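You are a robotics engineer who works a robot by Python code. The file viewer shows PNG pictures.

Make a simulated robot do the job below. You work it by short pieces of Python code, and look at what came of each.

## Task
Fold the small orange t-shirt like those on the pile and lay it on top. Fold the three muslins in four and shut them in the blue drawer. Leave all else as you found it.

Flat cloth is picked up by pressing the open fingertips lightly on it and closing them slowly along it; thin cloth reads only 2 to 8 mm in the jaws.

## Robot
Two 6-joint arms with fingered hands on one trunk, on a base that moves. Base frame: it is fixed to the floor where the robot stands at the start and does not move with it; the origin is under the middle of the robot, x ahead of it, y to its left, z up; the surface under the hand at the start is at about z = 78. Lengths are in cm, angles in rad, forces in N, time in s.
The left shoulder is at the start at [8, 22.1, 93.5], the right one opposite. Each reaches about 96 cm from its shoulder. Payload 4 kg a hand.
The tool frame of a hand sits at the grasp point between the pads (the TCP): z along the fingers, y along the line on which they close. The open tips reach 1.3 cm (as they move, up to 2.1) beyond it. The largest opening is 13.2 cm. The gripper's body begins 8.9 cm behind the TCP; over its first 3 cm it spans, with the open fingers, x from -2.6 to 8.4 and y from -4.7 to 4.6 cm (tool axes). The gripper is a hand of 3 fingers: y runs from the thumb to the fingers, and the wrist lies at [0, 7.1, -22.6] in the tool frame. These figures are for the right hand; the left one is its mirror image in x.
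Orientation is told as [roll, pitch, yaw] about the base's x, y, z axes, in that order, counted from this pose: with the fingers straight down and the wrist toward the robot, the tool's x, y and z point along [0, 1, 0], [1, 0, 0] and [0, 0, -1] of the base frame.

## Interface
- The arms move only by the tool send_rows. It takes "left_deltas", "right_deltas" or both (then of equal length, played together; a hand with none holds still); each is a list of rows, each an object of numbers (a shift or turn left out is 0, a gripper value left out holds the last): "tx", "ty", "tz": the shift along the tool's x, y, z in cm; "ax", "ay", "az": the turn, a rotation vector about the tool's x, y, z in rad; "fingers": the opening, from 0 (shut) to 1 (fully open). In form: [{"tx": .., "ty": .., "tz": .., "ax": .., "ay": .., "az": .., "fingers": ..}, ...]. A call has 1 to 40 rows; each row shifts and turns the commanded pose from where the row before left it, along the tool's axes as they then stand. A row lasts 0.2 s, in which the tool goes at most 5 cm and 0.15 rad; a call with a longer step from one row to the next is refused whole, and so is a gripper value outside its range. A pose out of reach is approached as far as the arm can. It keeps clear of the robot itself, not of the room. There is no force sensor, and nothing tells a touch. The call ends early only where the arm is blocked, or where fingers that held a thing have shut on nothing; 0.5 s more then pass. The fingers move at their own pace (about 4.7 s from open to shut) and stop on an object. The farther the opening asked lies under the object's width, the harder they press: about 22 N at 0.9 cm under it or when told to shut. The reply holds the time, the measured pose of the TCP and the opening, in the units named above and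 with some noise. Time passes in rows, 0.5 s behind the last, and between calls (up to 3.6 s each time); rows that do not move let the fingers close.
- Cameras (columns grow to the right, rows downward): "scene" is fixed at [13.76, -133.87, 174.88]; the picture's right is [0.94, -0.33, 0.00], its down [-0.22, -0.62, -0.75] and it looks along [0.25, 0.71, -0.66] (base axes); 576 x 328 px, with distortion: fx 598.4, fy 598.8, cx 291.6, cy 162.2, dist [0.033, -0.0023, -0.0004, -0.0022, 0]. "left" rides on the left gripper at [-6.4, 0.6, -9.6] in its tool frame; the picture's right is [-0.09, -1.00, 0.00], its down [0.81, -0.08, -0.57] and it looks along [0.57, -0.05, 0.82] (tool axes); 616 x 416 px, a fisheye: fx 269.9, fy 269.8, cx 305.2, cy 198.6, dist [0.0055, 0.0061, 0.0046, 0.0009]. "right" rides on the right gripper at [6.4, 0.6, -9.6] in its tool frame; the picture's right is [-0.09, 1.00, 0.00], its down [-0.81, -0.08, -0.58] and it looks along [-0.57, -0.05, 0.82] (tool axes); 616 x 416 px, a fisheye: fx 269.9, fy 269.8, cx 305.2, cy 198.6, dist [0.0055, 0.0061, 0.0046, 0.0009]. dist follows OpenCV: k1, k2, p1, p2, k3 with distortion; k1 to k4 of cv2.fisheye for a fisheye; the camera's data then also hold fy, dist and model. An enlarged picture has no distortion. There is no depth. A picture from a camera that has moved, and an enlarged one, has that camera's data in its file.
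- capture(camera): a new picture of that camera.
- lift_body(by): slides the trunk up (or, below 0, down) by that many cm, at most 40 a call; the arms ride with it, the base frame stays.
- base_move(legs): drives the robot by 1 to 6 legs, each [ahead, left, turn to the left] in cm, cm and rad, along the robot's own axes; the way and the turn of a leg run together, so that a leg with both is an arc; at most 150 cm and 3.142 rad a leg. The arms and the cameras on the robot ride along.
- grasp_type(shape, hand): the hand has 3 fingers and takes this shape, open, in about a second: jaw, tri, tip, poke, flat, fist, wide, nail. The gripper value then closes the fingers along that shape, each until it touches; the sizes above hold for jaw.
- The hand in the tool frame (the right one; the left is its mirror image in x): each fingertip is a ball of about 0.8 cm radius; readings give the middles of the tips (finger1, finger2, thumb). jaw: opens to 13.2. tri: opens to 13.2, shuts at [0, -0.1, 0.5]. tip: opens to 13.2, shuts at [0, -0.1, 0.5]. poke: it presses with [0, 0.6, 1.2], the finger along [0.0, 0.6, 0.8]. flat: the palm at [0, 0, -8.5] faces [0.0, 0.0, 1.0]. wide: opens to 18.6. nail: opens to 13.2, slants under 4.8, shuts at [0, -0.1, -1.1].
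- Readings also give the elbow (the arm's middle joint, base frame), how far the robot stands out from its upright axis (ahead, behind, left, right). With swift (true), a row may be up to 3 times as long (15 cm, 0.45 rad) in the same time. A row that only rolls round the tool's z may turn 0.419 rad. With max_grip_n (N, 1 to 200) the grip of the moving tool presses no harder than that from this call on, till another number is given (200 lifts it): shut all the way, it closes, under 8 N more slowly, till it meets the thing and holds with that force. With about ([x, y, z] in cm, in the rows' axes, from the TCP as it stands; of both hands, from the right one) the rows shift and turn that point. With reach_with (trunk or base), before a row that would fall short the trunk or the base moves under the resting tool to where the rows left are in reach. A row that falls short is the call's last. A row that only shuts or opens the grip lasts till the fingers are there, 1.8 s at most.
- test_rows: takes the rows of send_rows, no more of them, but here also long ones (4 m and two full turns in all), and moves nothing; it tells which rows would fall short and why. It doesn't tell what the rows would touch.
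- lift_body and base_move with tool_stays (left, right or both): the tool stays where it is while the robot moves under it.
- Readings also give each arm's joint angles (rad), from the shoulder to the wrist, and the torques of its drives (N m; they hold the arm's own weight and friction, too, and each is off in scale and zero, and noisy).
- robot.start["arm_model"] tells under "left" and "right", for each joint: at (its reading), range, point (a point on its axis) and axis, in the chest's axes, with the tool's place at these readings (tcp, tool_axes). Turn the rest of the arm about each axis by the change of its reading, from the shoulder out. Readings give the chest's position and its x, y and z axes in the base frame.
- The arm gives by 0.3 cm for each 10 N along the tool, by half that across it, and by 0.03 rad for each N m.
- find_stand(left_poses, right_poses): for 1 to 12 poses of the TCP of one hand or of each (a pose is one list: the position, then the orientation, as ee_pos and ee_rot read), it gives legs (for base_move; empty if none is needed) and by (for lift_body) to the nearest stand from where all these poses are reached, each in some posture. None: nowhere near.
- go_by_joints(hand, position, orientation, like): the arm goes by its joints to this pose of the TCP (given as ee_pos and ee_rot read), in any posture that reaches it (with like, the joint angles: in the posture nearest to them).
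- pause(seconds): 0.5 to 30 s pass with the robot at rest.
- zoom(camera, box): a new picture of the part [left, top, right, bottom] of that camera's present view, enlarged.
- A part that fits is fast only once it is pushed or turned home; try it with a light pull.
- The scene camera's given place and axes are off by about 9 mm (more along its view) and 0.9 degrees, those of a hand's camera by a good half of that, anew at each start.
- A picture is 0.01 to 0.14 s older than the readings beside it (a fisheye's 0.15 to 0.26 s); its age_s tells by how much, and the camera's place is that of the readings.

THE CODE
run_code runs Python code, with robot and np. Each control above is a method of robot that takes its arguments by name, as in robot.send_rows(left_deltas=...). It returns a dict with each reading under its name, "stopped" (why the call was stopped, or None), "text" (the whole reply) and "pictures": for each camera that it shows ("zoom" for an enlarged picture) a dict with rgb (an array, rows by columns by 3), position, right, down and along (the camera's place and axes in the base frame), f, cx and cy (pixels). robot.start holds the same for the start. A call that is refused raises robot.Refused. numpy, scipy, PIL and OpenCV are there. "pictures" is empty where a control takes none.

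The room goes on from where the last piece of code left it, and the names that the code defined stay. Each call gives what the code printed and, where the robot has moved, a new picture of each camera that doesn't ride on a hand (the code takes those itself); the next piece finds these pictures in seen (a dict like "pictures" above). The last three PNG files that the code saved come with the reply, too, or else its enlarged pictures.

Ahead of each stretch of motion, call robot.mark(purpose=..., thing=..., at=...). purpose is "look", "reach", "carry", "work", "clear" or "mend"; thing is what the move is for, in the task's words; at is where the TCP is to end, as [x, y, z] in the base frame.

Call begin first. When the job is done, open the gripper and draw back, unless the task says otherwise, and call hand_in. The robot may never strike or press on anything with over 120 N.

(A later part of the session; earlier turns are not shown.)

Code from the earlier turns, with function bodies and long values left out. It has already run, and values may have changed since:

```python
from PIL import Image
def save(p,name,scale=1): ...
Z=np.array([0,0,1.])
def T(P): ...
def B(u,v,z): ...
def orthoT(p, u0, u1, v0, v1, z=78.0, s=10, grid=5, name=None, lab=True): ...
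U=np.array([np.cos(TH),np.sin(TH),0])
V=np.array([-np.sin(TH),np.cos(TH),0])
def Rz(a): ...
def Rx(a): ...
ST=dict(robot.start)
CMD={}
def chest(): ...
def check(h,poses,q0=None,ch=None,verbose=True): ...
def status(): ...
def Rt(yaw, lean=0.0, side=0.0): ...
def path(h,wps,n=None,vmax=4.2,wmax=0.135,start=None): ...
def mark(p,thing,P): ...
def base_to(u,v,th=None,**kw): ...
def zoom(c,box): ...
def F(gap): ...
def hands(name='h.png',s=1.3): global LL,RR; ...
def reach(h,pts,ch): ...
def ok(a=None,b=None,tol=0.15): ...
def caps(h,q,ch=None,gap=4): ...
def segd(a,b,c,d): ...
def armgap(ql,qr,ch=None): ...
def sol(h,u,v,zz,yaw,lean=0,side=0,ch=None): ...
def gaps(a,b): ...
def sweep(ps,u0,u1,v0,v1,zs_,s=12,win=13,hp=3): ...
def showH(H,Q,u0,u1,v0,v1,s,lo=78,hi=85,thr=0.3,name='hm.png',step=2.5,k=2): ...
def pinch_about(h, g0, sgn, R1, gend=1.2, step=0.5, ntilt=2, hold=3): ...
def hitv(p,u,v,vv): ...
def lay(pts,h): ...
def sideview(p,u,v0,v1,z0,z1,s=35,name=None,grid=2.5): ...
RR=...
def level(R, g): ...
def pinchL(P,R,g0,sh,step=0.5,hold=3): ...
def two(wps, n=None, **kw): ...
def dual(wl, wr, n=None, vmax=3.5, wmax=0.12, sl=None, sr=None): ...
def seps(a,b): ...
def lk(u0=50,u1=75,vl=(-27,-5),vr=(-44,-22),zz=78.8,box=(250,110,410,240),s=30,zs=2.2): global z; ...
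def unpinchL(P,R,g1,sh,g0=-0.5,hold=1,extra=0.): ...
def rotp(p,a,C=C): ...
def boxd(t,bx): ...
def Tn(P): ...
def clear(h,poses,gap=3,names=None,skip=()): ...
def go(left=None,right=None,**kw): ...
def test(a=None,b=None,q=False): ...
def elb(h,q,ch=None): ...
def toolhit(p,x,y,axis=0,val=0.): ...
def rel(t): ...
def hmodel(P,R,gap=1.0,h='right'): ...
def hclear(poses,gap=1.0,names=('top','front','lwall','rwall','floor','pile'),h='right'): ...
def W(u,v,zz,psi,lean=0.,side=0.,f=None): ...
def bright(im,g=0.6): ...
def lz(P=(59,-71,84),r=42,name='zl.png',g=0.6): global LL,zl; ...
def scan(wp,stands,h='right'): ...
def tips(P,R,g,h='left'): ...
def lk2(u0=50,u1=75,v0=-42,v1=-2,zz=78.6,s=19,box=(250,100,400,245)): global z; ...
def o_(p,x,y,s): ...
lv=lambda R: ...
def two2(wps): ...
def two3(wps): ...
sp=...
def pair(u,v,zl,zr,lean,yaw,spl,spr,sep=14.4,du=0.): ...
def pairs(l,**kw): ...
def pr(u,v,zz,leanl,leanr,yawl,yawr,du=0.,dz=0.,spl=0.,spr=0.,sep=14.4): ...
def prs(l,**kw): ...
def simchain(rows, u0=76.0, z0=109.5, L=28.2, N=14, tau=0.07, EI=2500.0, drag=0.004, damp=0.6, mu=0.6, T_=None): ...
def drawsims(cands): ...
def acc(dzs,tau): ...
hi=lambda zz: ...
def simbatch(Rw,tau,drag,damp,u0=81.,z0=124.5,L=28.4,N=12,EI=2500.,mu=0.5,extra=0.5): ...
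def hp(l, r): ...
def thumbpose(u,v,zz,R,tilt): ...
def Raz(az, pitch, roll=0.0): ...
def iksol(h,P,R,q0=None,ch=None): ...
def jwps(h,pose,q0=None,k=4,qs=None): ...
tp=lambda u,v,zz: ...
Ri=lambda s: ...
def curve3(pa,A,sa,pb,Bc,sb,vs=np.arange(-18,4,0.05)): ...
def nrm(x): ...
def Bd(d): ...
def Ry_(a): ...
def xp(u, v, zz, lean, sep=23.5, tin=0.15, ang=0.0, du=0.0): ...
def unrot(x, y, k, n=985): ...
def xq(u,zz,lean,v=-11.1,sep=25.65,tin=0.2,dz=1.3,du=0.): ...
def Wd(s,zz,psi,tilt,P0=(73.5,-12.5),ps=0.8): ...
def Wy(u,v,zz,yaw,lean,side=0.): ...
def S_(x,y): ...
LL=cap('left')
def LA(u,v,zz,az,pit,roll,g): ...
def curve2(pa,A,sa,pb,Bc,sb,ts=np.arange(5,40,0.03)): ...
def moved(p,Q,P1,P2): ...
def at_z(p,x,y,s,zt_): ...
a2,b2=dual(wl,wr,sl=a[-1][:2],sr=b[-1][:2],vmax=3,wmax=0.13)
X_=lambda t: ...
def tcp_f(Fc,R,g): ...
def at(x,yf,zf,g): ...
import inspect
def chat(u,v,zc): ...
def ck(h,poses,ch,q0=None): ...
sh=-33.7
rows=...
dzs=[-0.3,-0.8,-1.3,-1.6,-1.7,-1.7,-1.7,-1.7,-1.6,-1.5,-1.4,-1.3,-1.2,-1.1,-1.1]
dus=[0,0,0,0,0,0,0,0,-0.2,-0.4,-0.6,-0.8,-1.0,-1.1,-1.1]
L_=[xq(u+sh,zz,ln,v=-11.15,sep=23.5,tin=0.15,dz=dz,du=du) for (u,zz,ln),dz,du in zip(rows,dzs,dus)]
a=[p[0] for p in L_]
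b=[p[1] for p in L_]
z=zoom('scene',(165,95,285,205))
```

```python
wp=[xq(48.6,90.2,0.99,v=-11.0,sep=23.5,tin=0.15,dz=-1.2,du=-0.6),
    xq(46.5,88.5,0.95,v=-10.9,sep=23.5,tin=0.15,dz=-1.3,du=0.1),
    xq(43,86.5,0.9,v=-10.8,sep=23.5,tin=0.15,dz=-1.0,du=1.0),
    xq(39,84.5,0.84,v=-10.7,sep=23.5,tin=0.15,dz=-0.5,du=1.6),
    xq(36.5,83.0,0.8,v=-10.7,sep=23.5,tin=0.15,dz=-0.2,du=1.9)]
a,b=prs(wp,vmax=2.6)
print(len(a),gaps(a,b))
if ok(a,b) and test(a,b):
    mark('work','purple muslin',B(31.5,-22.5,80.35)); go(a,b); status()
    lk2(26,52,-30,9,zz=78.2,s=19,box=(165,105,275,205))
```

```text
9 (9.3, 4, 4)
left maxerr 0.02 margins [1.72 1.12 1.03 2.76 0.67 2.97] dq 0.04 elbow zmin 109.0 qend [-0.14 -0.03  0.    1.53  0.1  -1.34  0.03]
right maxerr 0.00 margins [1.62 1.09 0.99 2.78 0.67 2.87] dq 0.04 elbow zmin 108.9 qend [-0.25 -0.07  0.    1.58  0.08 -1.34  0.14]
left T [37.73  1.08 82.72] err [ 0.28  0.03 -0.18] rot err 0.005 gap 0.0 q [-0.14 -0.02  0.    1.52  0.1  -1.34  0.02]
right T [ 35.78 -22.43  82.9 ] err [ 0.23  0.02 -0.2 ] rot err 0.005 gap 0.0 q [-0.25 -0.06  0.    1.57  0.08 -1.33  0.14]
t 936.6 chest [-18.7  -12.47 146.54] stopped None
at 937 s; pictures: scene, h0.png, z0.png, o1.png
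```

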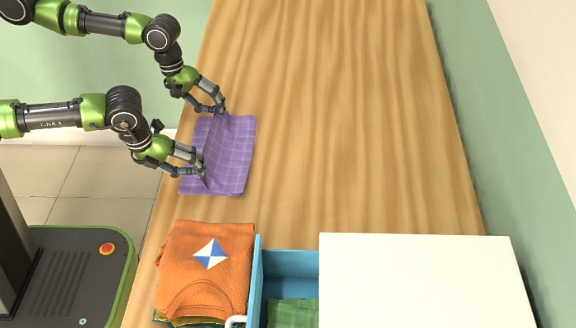

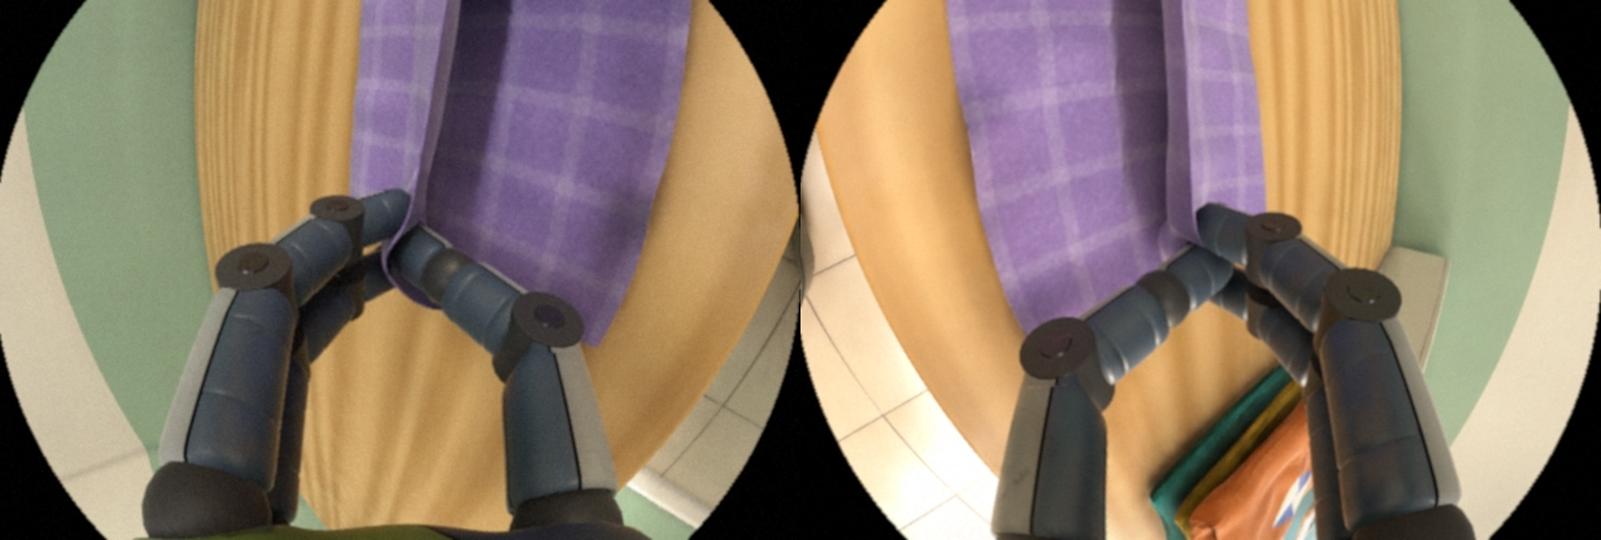

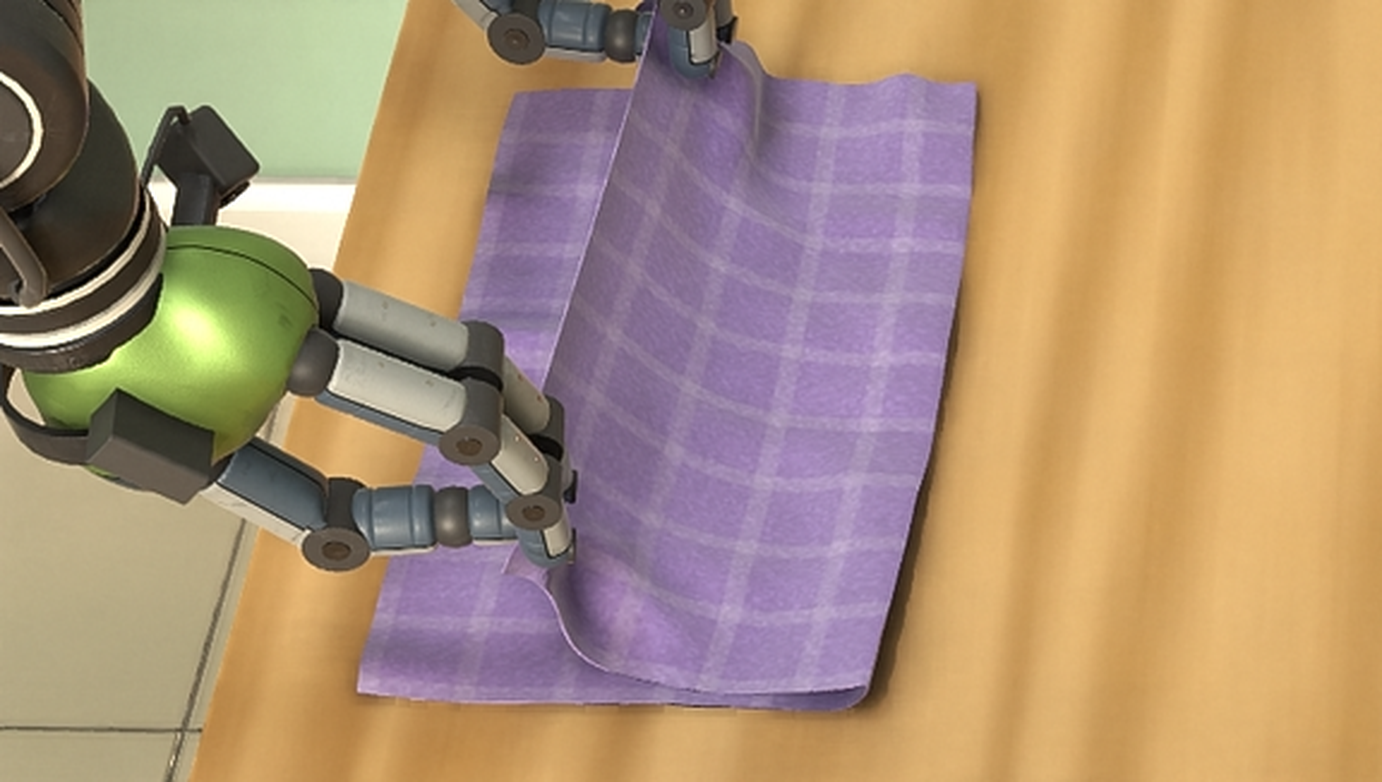

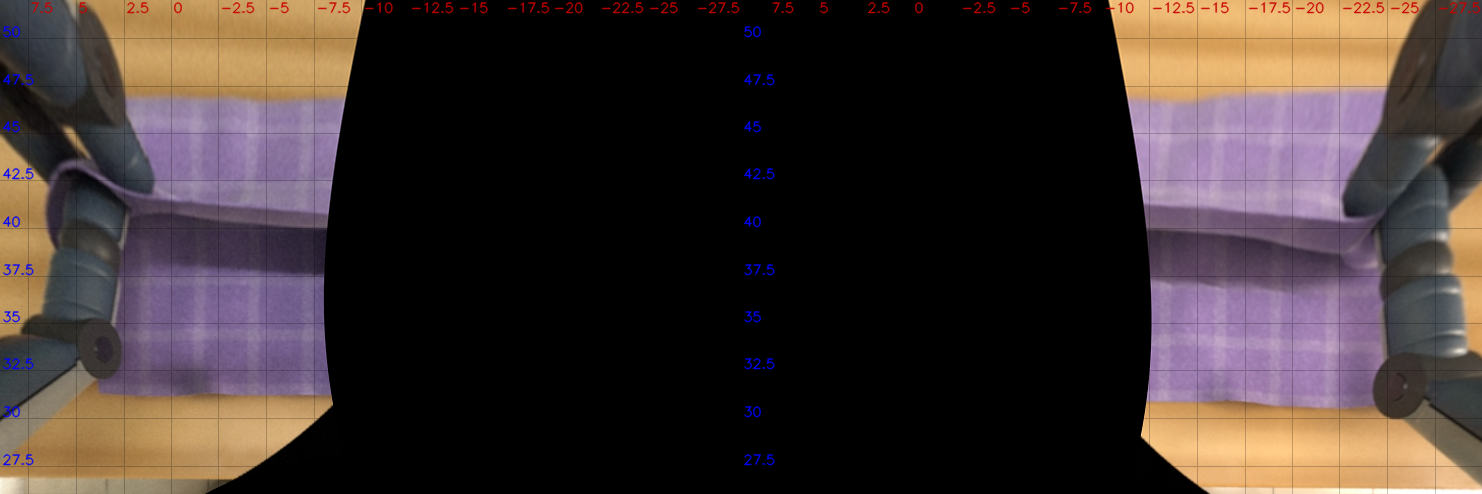

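```python
wp=[xq(34.3,81.7,0.77,v=-10.7,sep=23.5,tin=0.15,dz=-0.1,du=2.0),
    xq(32.3,80.35,0.75,v=-10.7,sep=23.5,tin=0.15,dz=0,du=2.1)]
a,b=prs(wp,vmax=2.0)
Pl,Rl,_=wp[-1][0]; Pr,Rr,_=wp[-1][1]
if ok(a,b) and test(a,b):
    go(a,b); status()
    lk2(26,52,-30,9,zz=78.4,s=19,box=(165,105,275,205))
```

```text
left maxerr 0.02 margins [1.71 1.05 1.02 2.76 0.66 2.96] dq 0.02 elbow zmin 108.9 qend [-0.16 -0.1   0.    1.55  0.11 -1.33  0.04]
right maxerr 0.01 margins [1.6  1.02 0.98 2.77 0.67 2.84] dq 0.02 elbow zmin 108.9 qend [-0.27 -0.14  0.    1.58  0.09 -1.32  0.16]
left T [33.66  1.05 80.19] err [ 0.31 -0.   -0.16] rot err 0.005 gap 0.0 q [-0.15 -0.09  0.    1.54  0.11 -1.33  0.03]
right T [ 31.5  -22.46  80.19] err [ 0.25 -0.01 -0.16] rot err 0.006 gap 0.0 q [-0.27 -0.13  0.    1.58  0.09 -1.32  0.16]
t 942.4 chest [-18.75 -12.48 146.55] stopped None
at 942 s; pictures: scene, h0.png, z0.png, o1.png
```

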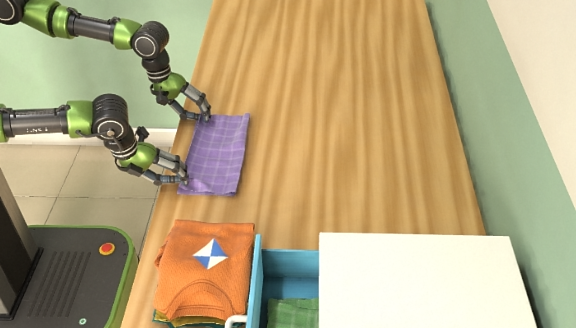

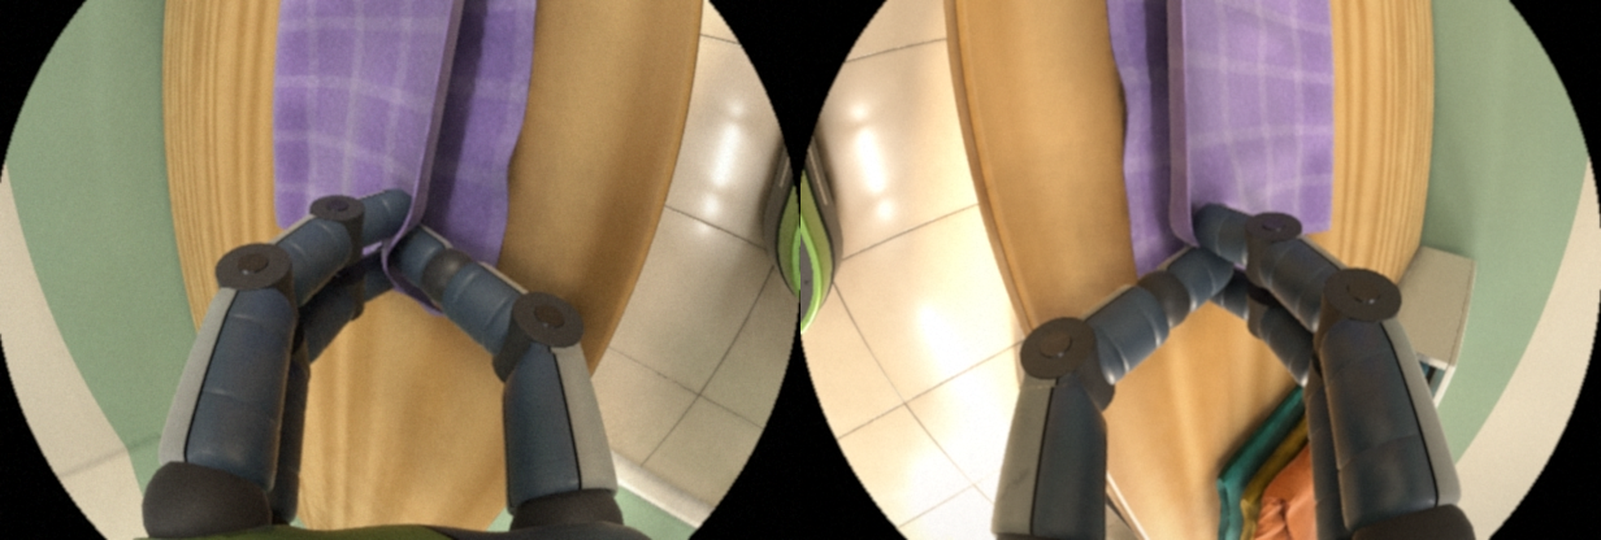

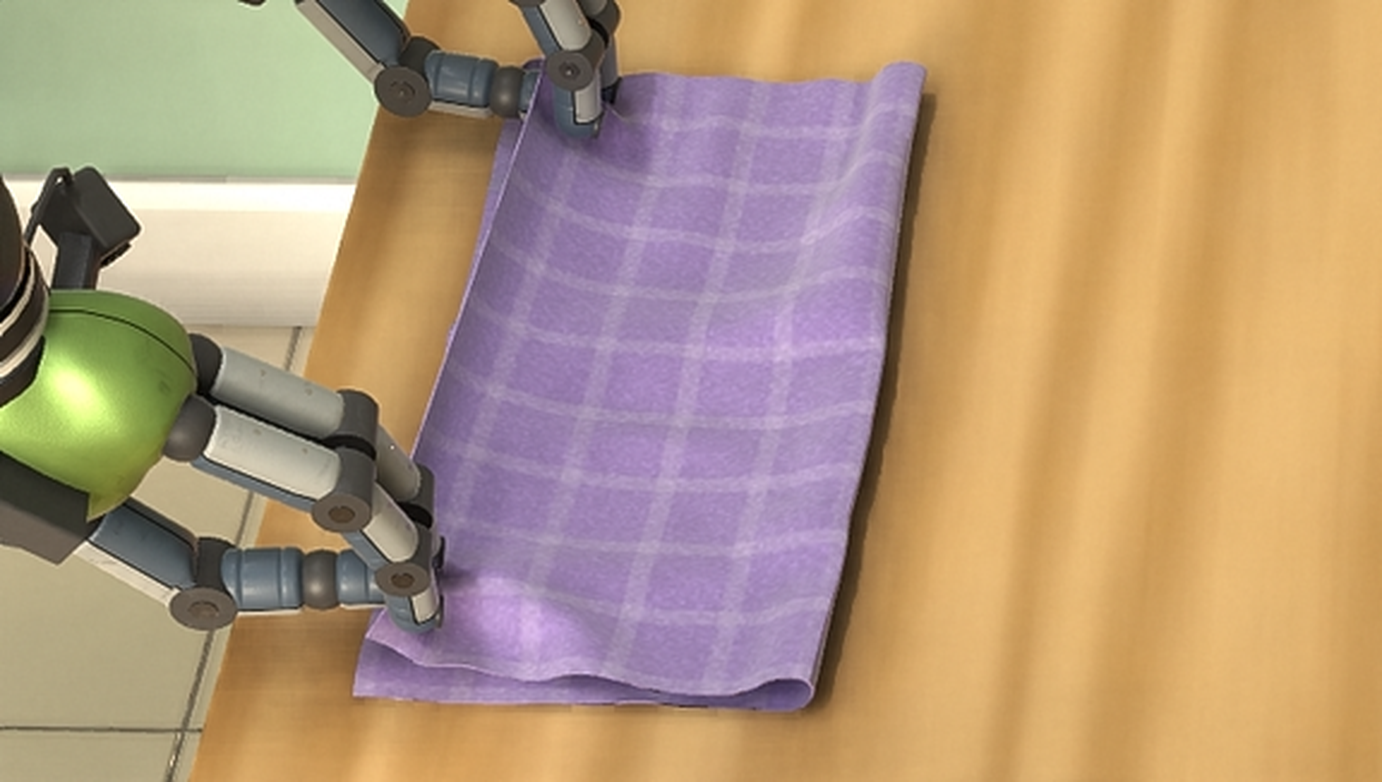

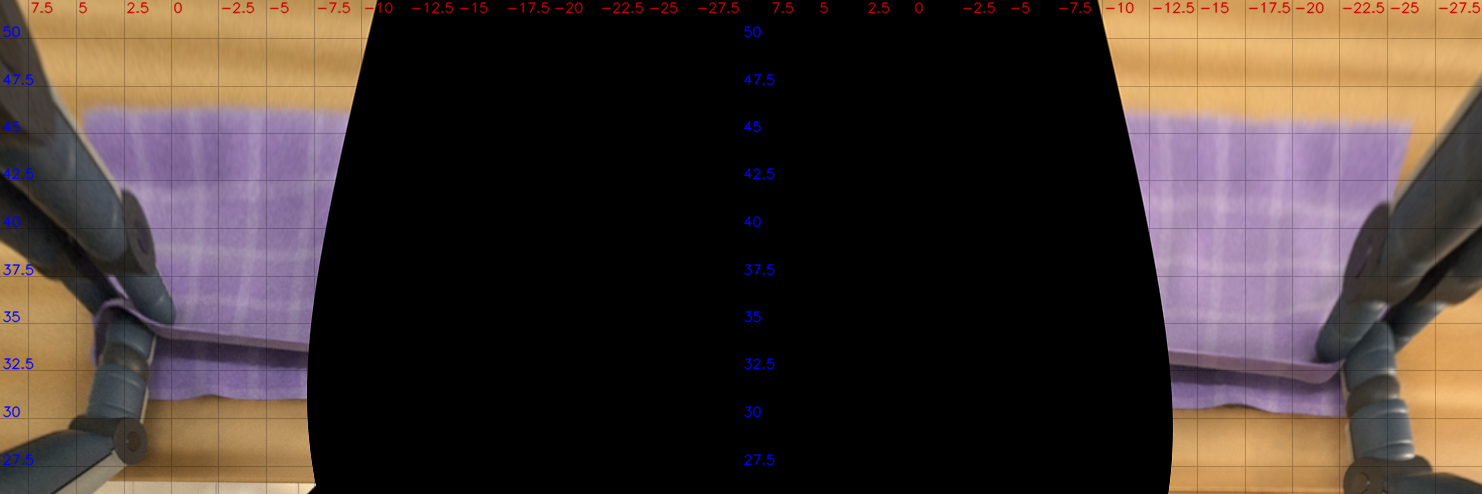

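```python
l,r=xq(32.9,80.3,0.75,v=-10.7,sep=23.5,tin=0.15,dz=0,du=2.0)
Pl,Rl,_=l; Pr,Rr,_=r
a=[(0.5*(CMD['left'][0]+Pl),Rl,0.),l]+unpinchL(Pl,Rl@Rx(0.055),2.2,-1,g0=-0.2)
b=[(0.5*(CMD['right'][0]+Pr),Rr,0.),r]+unpinchL(Pr,Rr@Rx(0.055),2.2,-1,g0=-0.2)
if ok(a,b) and test(a,b):
    mark('clear','purple muslin',b[-1][0]); go(a,b); status()
    lk2(26,52,-30,9,zz=78.6,s=19,box=(165,105,275,205))
```

```text
left maxerr 0.00 margins [1.71 1.06 1.03 2.76 0.62 2.96] dq 0.01 elbow zmin 108.9 qend [-0.15 -0.05  0.    1.53  0.11 -1.39  0.03]
right maxerr 0.00 margins [1.6  1.03 0.99 2.76 0.63 2.85] dq 0.01 elbow zmin 108.9 qend [-0.25 -0.09  0.    1.57  0.1  -1.38  0.14]
left T [35.02  1.03 80.95] err [ 0.25 -0.02 -0.17] rot err 0.004 gap 2.3 q [-0.15 -0.05  0.    1.52  0.1  -1.38  0.04]
right T [ 33.02 -22.46  80.96] err [ 0.24 -0.01 -0.16] rot err 0.003 gap 2.36 q [-0.25 -0.09  0.    1.56  0.1  -1.37  0.14]
t 945.0 chest [-18.72 -12.47 146.54] stopped None
at 945 s; pictures: scene, h0.png, z0.png, o1.png
```

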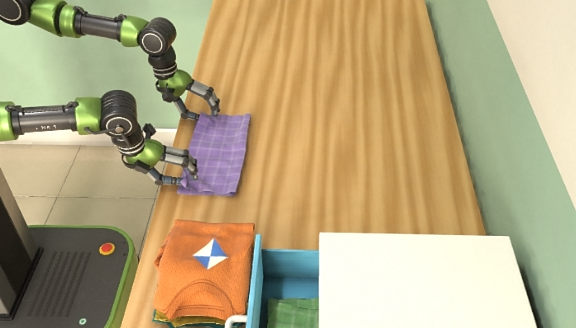

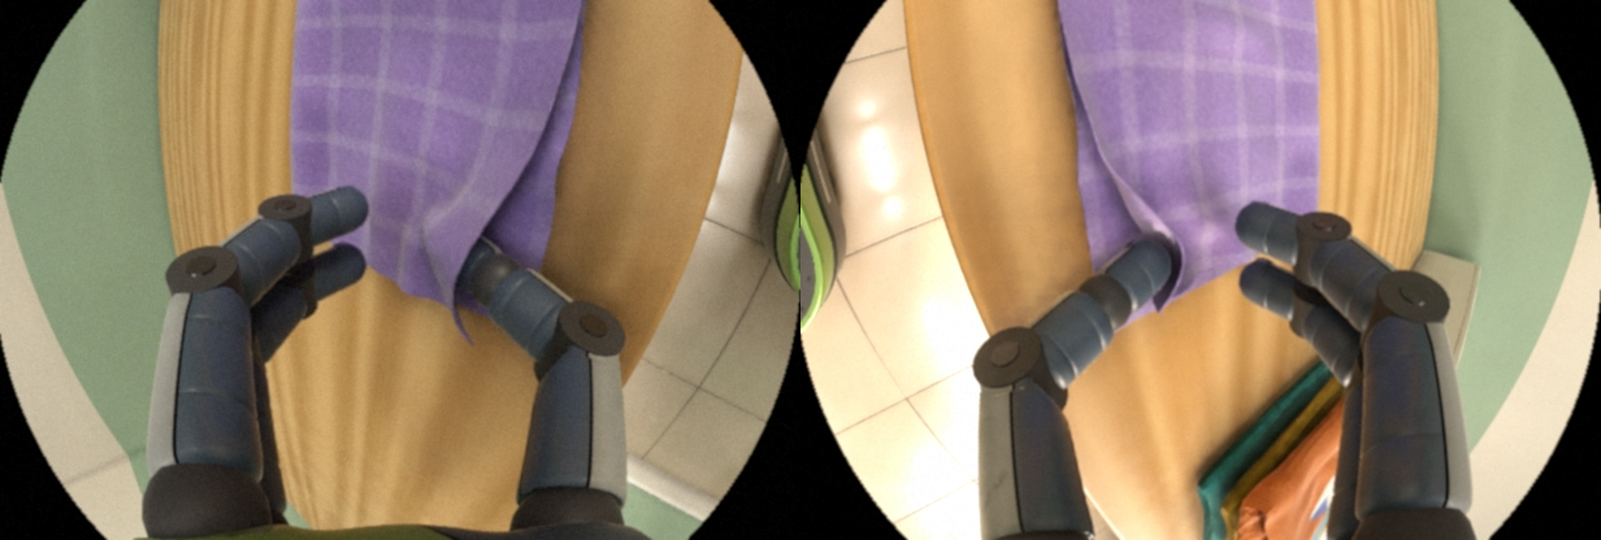

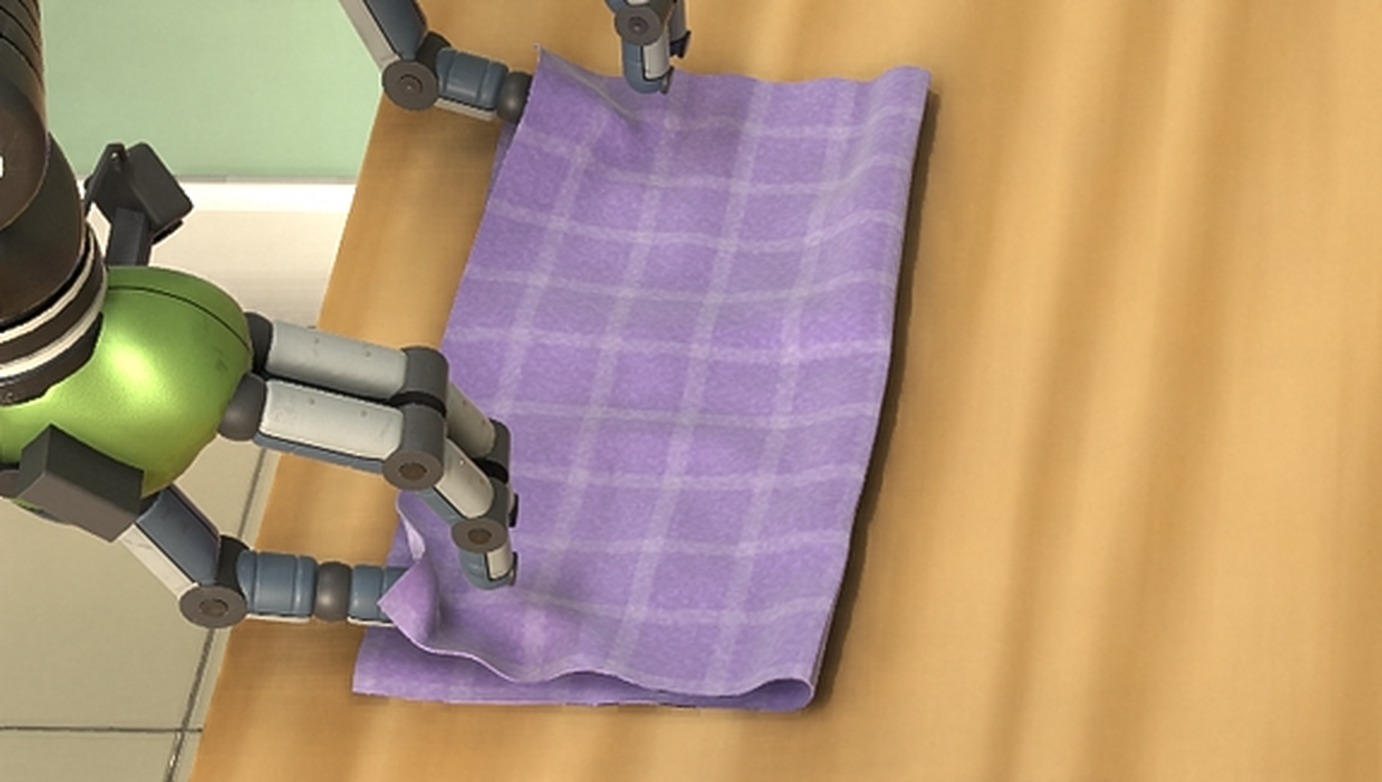

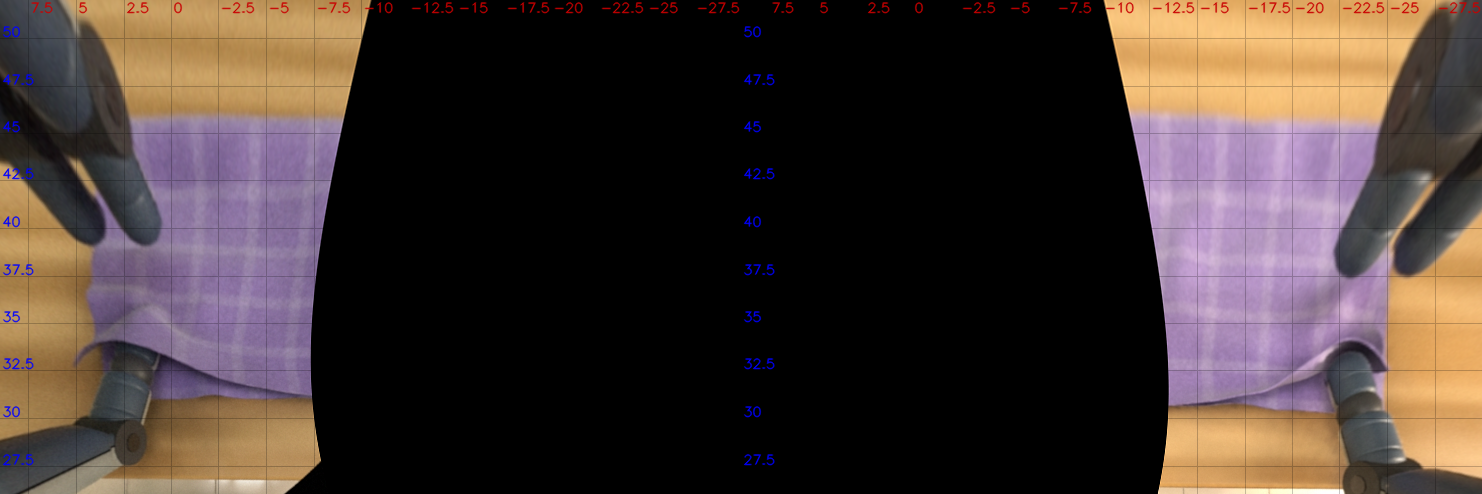

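```python
def spinpose(s,c0=(37.8,-10.6),c1=(36.9,-10.6),zz=79.2,t=0.12,a0=0.,g=12.5):
    c=np.array(c0)*(1-s)+np.array(c1)*s
    R=Rz(a0*(1-s)-s*np.pi/2)@Rt(np.pi/2,t,0)
    return (B(c[0],c[1],zz),R,F(g))
for t in (0,0.12,0.25):
    ps=[spinpose(s,t=t) for s in np.linspace(0,1,10)]
    print(t,ck('left',ps,chest())[0])
Pl,Rl=CMD['left']; Pr,Rr=CMD['right']
def xe(u,zz,lean,v=-10.6,sep=10.5,tin=0.5,f=0.,du=0.,dz=0.):
    l,r=xp(u,v,zz,lean,sep,tin)
    return (l[0]+Z*dz/2+U*du/2,l[1],f),(r[0]-Z*dz/2-U*du/2,r[1],f)
for u,zz,ln in ((15,80,1.4),(17,79,1.5),(24,77.5,1.5),(24,77.5,1.75)):
    l,r=xe(u,zz,ln)
    print(u,zz,ln,ck('right',[r],chest())[0],'|',ck('left',[l],chest())[0])
print(T(Pl),T(Pr), F(12.5),F(13.2))
```

```text
0 err 1.88 mg [1.51 1.31 0.1  2.14 0.36 1.39] elb 30.3 elbz 113.6
0.12 err 1.25 mg [1.56 1.41 0.27 2.14 0.28 1.42] elb 27.5 elbz 112.1
0.25 err 0.90 mg [1.57 1.38 0.29 2.11 0.3  1.48] elb 24.9 elbz 110.9
15 80 1.4 err 0.00 mg [1.04 0.63 1.1  2.1  1.75 1.96] elb 23.0 elbz 112.1 | err 0.01 mg [1.35 0.59 1.08 2.55 1.85 2.76] elb 20.1 elbz 112.8
17 79 1.5 err 0.01 mg [1.12 0.71 1.25 1.43 1.84 1.38] elb 20.5 elbz 111.0 | err 0.02 mg [1.42 0.67 1.23 1.15 1.95 1.29] elb 18.0 elbz 111.5
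24 77.5 1.5 err 0.02 mg [1.4  0.87 1.13 1.59 1.96 1.74] elb 15.9 elbz 109.5 | err 0.00 mg [1.61 0.84 1.14 1.4  1.8  1.41] elb 14.5 elbz 109.7
24 77.5 1.75 err 0.01 mg [1.37 1.   0.78 2.75 1.58 2.83] elb 16.2 elbz 108.9 | err 0.00 mg [1.59 0.96 0.81 2.5  1.56 2.85] elb 15.4 elbz 109.0
[34.78  1.05 81.12] [ 32.78 -22.45  81.12] 0.946969696969697 1.0
at 945 s; pictures: none, as the robot has not moved
```

```python
fold=[(24.3,77.6,1.25),(23.5,82,1.2),(22,88,1.1),(21.5,92,1.0),(25,92,0.85),(29,90,0.65),(33,86.5,0.45),(35.5,83.3,0.3),(36.8,81,0.2)]
for bu in (-18.8,-15):
  for zc in (146.5,144,142,140):
    ch=chat(bu,-12.5,zc)
    print(bu,zc,'spin',ck('left',[spinpose(s,t=0.12) for s in np.linspace(0,1,10)],ch)[0])
    L_=[xe(*w) for w in fold]
    print('      foldR',ck('right',[p[1] for p in L_],ch)[0]); print('      foldL',ck('left',[p[0] for p in L_],ch)[0])
```

```text
-18.8 146.5 spin err 1.25 mg [1.56 1.41 0.27 2.14 0.28 1.42] elb 27.5 elbz 112.0
      foldR err 0.02 mg [1.46 0.67 0.51 2.39 0.22 2.67] elb 14.7 elbz 108.8
      foldL err 0.02 mg [1.65 0.64 0.5  2.27 0.18 2.35] elb 13.6 elbz 108.9
-18.8 144 spin err 0.01 mg [1.56 1.43 0.39 2.15 0.19 1.36] elb 26.9 elbz 109.2
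      foldR err 0.02 mg [1.46 0.66 0.44 2.38 0.15 2.73] elb 14.7 elbz 106.3
      foldL err 0.02 mg [1.65 0.63 0.42 2.34 0.11 2.43] elb 13.6 elbz 106.3
-18.8 142 spin err 0.00 mg [1.56 1.43 0.59 2.15 0.08 1.32] elb 26.5 elbz 107.0
      foldR err 0.01 mg [1.46 0.65 0.38 2.37 0.09 2.77] elb 14.7 elbz 104.3
      foldL err 0.01 mg [1.65 0.62 0.36 2.38 0.05 2.48] elb 13.6 elbz 104.3
-18.8 140 spin err 0.31 mg [1.56 1.42 0.73 2.16 0.   1.28] elb 26.3 elbz 104.9
      foldR err 0.01 mg [1.46 0.64 0.32 2.36 0.04 2.8 ] elb 14.7 elbz 102.3
      foldL err 0.02 mg [1.65 0.61 0.3  2.38 0.   2.52] elb 13.6 elbz 102.3
-15 146.5 spin err 0.00 mg [1.54 1.35 0.61 2.14 0.15 1.37] elb 24.0 elbz 110.5
      foldR err 0.01 mg [1.36 0.58 0.46 2.38 0.19 2.83] elb 14.9 elbz 109.0
      foldL err 0.01 mg [1.59 0.54 0.44 2.29 0.15 2.4 ] elb 14.1 elbz 108.9
-15 144 spin err 0.00 mg [1.54 1.33 0.78 2.15 0.04 1.32] elb 23.5 elbz 107.8
      foldR err 0.02 mg [1.36 0.57 0.38 2.37 0.12 2.88] elb 14.9 elbz 106.5
      foldL err 0.02 mg [1.59 0.53 0.37 2.36 0.08 2.48] elb 14.2 elbz 106.4
-15 142 spin err 1.00 mg [1.54 1.33 0.89 2.16 0.   1.28] elb 23.3 elbz 105.7
      foldR err 0.01 mg [1.36 0.56 0.33 2.35 0.07 2.91] elb 15.0 elbz 104.5
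      foldL err 0.02 mg [1.59 0.52 0.31 2.39 0.03 2.53] elb 14.2 elbz 104.4
-15 140 spin err 3.15 mg [1.54 1.32 0.98 2.16 0.   1.24] elb 23.1 elbz 103.7
      foldR err 0.01 mg [1.36 0.55 0.27 2.34 0.01 2.91] elb 15.1 elbz 102.5
      foldL err 0.88 mg [1.59 0.51 0.25 2.37 0.   2.57] elb 14.2 elbz 102.4
at 945 s; pictures: none, as the robot has not moved
```

```python
for t in (0.12,0.25,0.35):
    print(t,[round(check('left',[spinpose(s,t=t)],verbose=False)[1],2) for s in np.linspace(0,1,8)])
wl=[(Pl-U*4.2+V*1.5,Rl,F(2.2)),(Pl-U*5.7+V*2.0+Z*1.5,Rl,F(2.2))]
wr=[(Pr-U*4.2-V*1.5,Rr,F(2.2)),(Pr-U*5.7-V*1.8+Z*1.0,Rr,F(2.2))]
a1,b1=dual(wl,wr,vmax=2.0)
print(len(a1))
Ps,Rs,fs=spinpose(0,t=0.25)
a2=path('left',[(B(29.5,2.5,87),Rt(0.35,0.65,-0.1),fs),(B(33,-3,89),Rt(1.0,0.45,-0.05),fs),(Ps+Z*4.5,Rs,fs)],start=a1[-1])
print(len(a2))
sp=[spinpose(s,t=0.25) for s in np.linspace(0,1,14)]
print(test(a1+a2+[(Ps+Z*2,Rs,fs)]+sp,None))
```

```text
0.12 [np.float64(0.02), np.float64(0.0), np.float64(0.0), np.float64(0.01), np.float64(0.02), np.float64(0.0), np.float64(0.23), np.float64(1.38)]
0.25 [np.float64(0.01), np.float64(0.0), np.float64(0.01), np.float64(0.0), np.float64(0.0), np.float64(0.0), np.float64(0.01), np.float64(1.1)]
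0.35 [np.float64(0.01), np.float64(0.02), np.float64(0.0), np.float64(0.0), np.float64(0.01), np.float64(0.0), np.float64(0.0), np.float64(0.95)]
5
Traceback (most recent call last):
  File "code332", line 8, in <module>
    a2=path('left',[(B(29.5,2.5,87),Rt(0.35,0.65,-0.1),fs),(B(33,-3,89),Rt(1.0,0.45,-0.05),fs),(Ps+Z*4.5,Rs,fs)],start=a1[-1])
  File "code13", line 15, in path
    return retime(h,_path(h,wps,n=120,vmax=vmax,wmax=wmax,start=start),n=n,vmax=vmax,wmax=wmax,start=start)
                    ~~~~~^^^^^^^^^^^^^^^^^^^^^^^^^^^^^^^^^^^^^^^^^^^^^
  File "code8", line 70, in path
    P0,R0_=start or CMD[h]
    ^^^^^^
ValueError: too many values to unpack (expected 2)
at 945 s; pictures: none, as the robot has not moved
```

```python
C0=(37.9,-11.8); C1=(35.7,-9.6)
print([round(check('left',[spinpose(s,C0,C1,t=0.2,g=12.3)],verbose=False)[1],2) for s in np.linspace(0,1,8)])
Ps,Rs,fs=spinpose(0,C0,C1,t=0.2,g=12.3)
wl=[(Pl-U*4.2+V*1.5,Rl,F(2.2)),(Pl-U*5.7+V*2.0+Z*1.5,Rl,F(2.2))]
wr=[(Pr-U*4.2-V*1.5,Rr,F(2.2)),(Pr-U*5.7-V*1.8+Z*1.0,Rr,F(2.2))]
a1=[(Pl+(wl[0][0]-Pl)*s,Rl,F(2.2)) for s in (0.2,0.55,1.0)]+[wl[1]]
b1=[(Pr+(wr[0][0]-Pr)*s,Rr,F(2.2)) for s in (0.2,0.55,1.0)]+[wr[1]]
a2=path('left',[(B(29.0,2.5,87.5),Rt(0.3,0.68,-0.1),fs),(B(32.5,-3,89.5),Rt(0.95,0.45,-0.05),fs),(Ps+Z*4.5,Rs,fs)],start=a1[-1][:2])
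wait=xe(15,83,1.15,v=-15,f=F(4))[1]
b2=path('right',[(B(22,-23.5,83.3),Rt(0,0.9)@Ry_(0.25),F(4)),wait],start=b1[-1][:2],n=len(a2))
a=a1+a2; b=b1+b2
print(len(a),gaps(a,b),min(elb('right',q) for q in check('right',b,verbose=False)[0]))
lo=[hmodel(p[0],p[1],g,'left') for p,g in zip(a,np.clip(2.2+0.56*(np.arange(len(a))-3),2.2,12.3))]
print(np.round([(t[:,2]-r).min() for t,r in lo],1))
if ok(a,b) and test(a,b):
    mark('clear','purple muslin',wait[0]); go(a[:4],b[:4]); 
    mark('reach','purple muslin',Ps); go(a[4:],b[4:]); status()
    lk2(20,52,-30,9,zz=78.5,s=18,box=(165,105,275,205))
```

```text
[np.float64(0.01), np.float64(0.0), np.float64(0.01), np.float64(0.0), np.float64(0.0), np.float64(0.0), np.float64(0.0), np.float64(0.0)]
19 (9.9, 4, 4) 14.329015607201415
[78.4 78.4 78.4 79.9 80.3 81.7 83.4 84.5 85.1 85.8 86.3 86.8 87.1 87.  86.4 85.3 83.9 82.5 82. ]
left maxerr 0.01 margins [1.55 0.94 0.7  2.21 0.31 1.34] dq 0.15 elbow zmin 108.9 qend [-0.32  0.24  0.    1.28  0.65 -1.19  1.67]
right maxerr 0.01 margins [1.55 0.52 0.69 2.45 0.61 2.65] dq 0.07 elbow zmin 108.9 qend [-0.32 -0.63  0.    1.78  0.41 -0.65 -0.35]
left T [ 38.21 -11.95  83.55] err [ 0.31 -0.15 -0.15] rot err 0.005 gap 12.33 q [-0.32  0.25  0.    1.27  0.65 -1.18  1.66]
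right T [ 15.21 -20.27  82.87] err [ 0.21 -0.02 -0.13] rot err 0.005 gap 4.05 q [-0.32 -0.63  0.    1.78  0.41 -0.66 -0.35]
t 950.0 chest [-18.79 -12.54 146.55] stopped None
at 950 s; pictures: scene, h0.png, z0.png, o1.png
```

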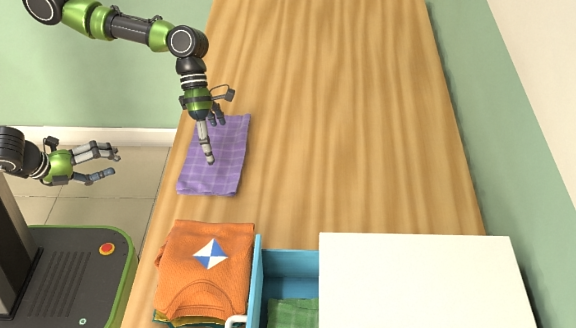

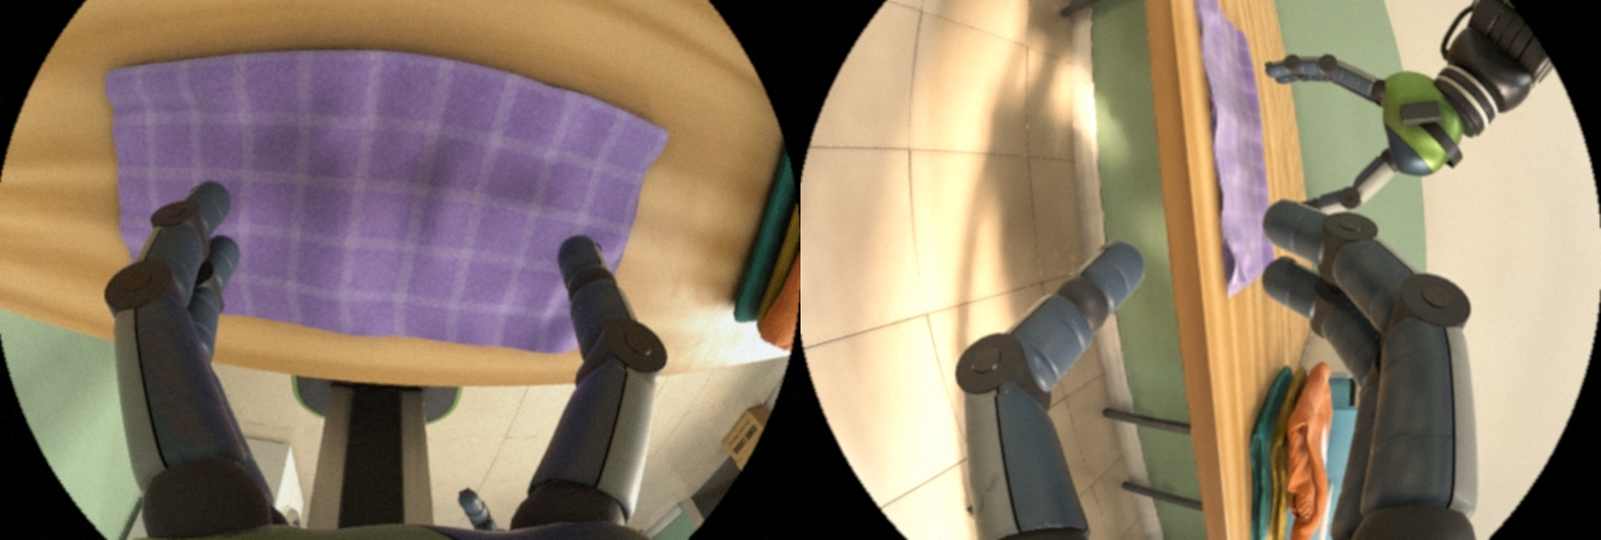

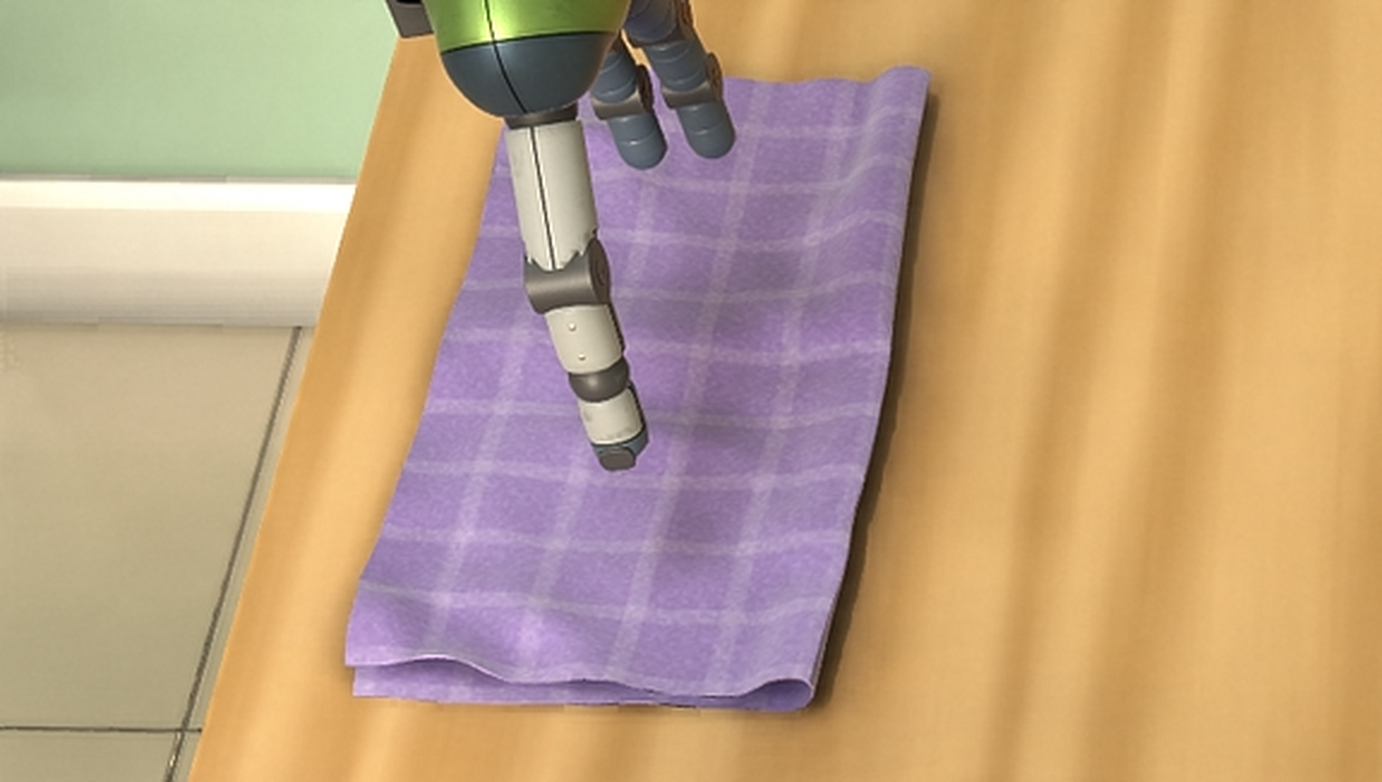

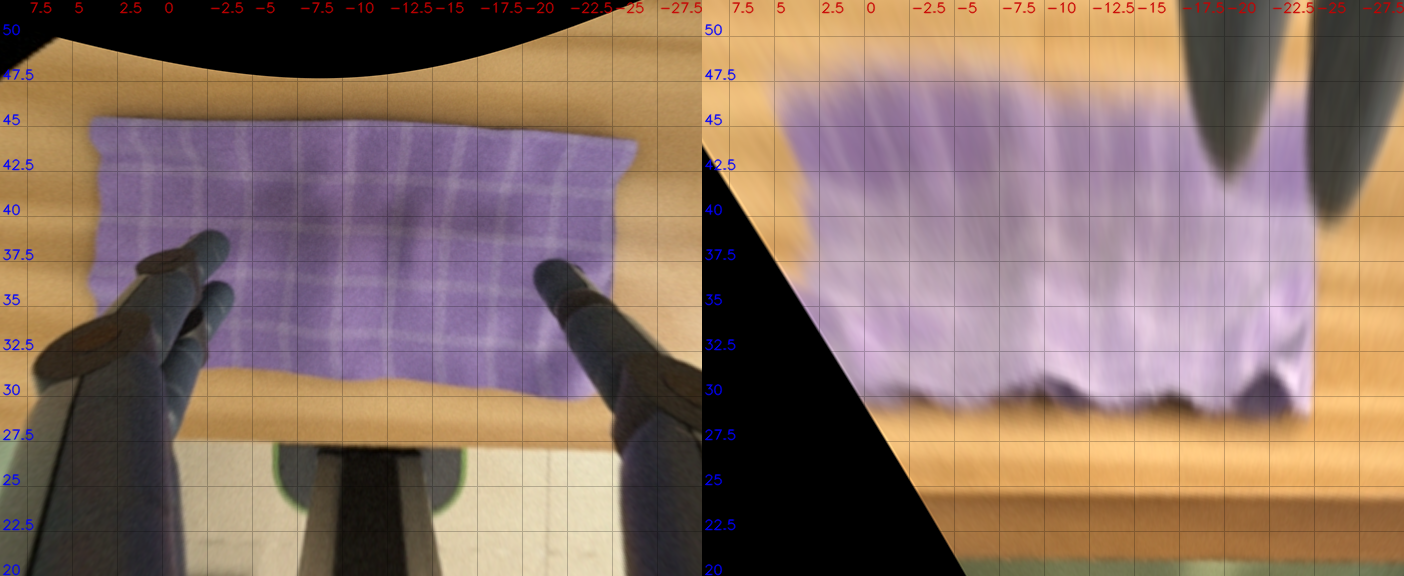

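```python
tips=np.array(ST['left_fingertips']); print(tips)
def spinpose2(s,zz=79.45,t=0.2,g=12.3,ang=1.53,c0=C0,c1=C1,k=-0.024):
    c=np.array(c0)*(1-s)+np.array(c1)*s
    R=Rz(-s*ang)@Rt(np.pi/2,t,0)@Rx(k)
    return (B(c[0],c[1],zz),R,F(g))
for k in (-0.03,-0.024,0,0.024):
    P,R,_=spinpose2(0,k=k); print(k,np.round((tips@R.T+P)[:,2]-0.8,2))
C0=(37.7,-11.7)
a=path('left',[spinpose2(0,81,c0=C0),spinpose2(0,c0=C0)],vmax=1.6)
ss=np.r_[0,0.02,0.06,0.12,0.19,0.26,0.33,0.40,0.47]
a+=[spinpose2(s,c0=C0) for s in ss]
if ok(a) and test(a):
    mark('work','purple muslin',spinpose2(1)[0]); go(a); status(); print(ST['left_fingertips'],ST['left_joint torques'])
    lk2(18,56,-30,9,zz=78.5,s=18,box=(155,95,285,215))
```

```text
[[-1.19  6.9   0.49]
 [ 1.16  6.97  0.53]
 [ 0.03 -6.98  0.32]]
-0.03 [78.61 78.11 78.13]
-0.024 [78.57 78.06 78.17]
0 [78.41 77.9  78.33]
0.024 [78.24 77.74 78.49]
left maxerr 0.01 margins [1.54 1.4  0.9  2.15 0.48 1.35] dq 0.10 elbow zmin 111.1 qend [-0.25  0.4   0.    0.94  0.68 -1.53  0.93]
left T [ 37.13 -10.91  79.47] err [ 0.37 -0.2   0.02] rot err 0.010 gap 12.34 q [-0.25  0.41  0.    0.92  0.68 -1.53  0.94]
right T [ 15.22 -20.33  82.91] err [ 0.22 -0.08 -0.09] rot err 0.005 gap 4.05 q [-0.31 -0.63  0.    1.78  0.41 -0.66 -0.35]
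t 953.1 chest [-18.81 -12.56 146.55] stopped None
[[-1.19, 6.9, 0.49], [1.25, 7.02, 0.49], [-0.05, -7.02, 0.51]] [-0.81, 12.41, -0.62, 4.57, -0.28, -0.34, 0.06]
at 953 s; pictures: scene, h0.png, z0.png, o1.png
```

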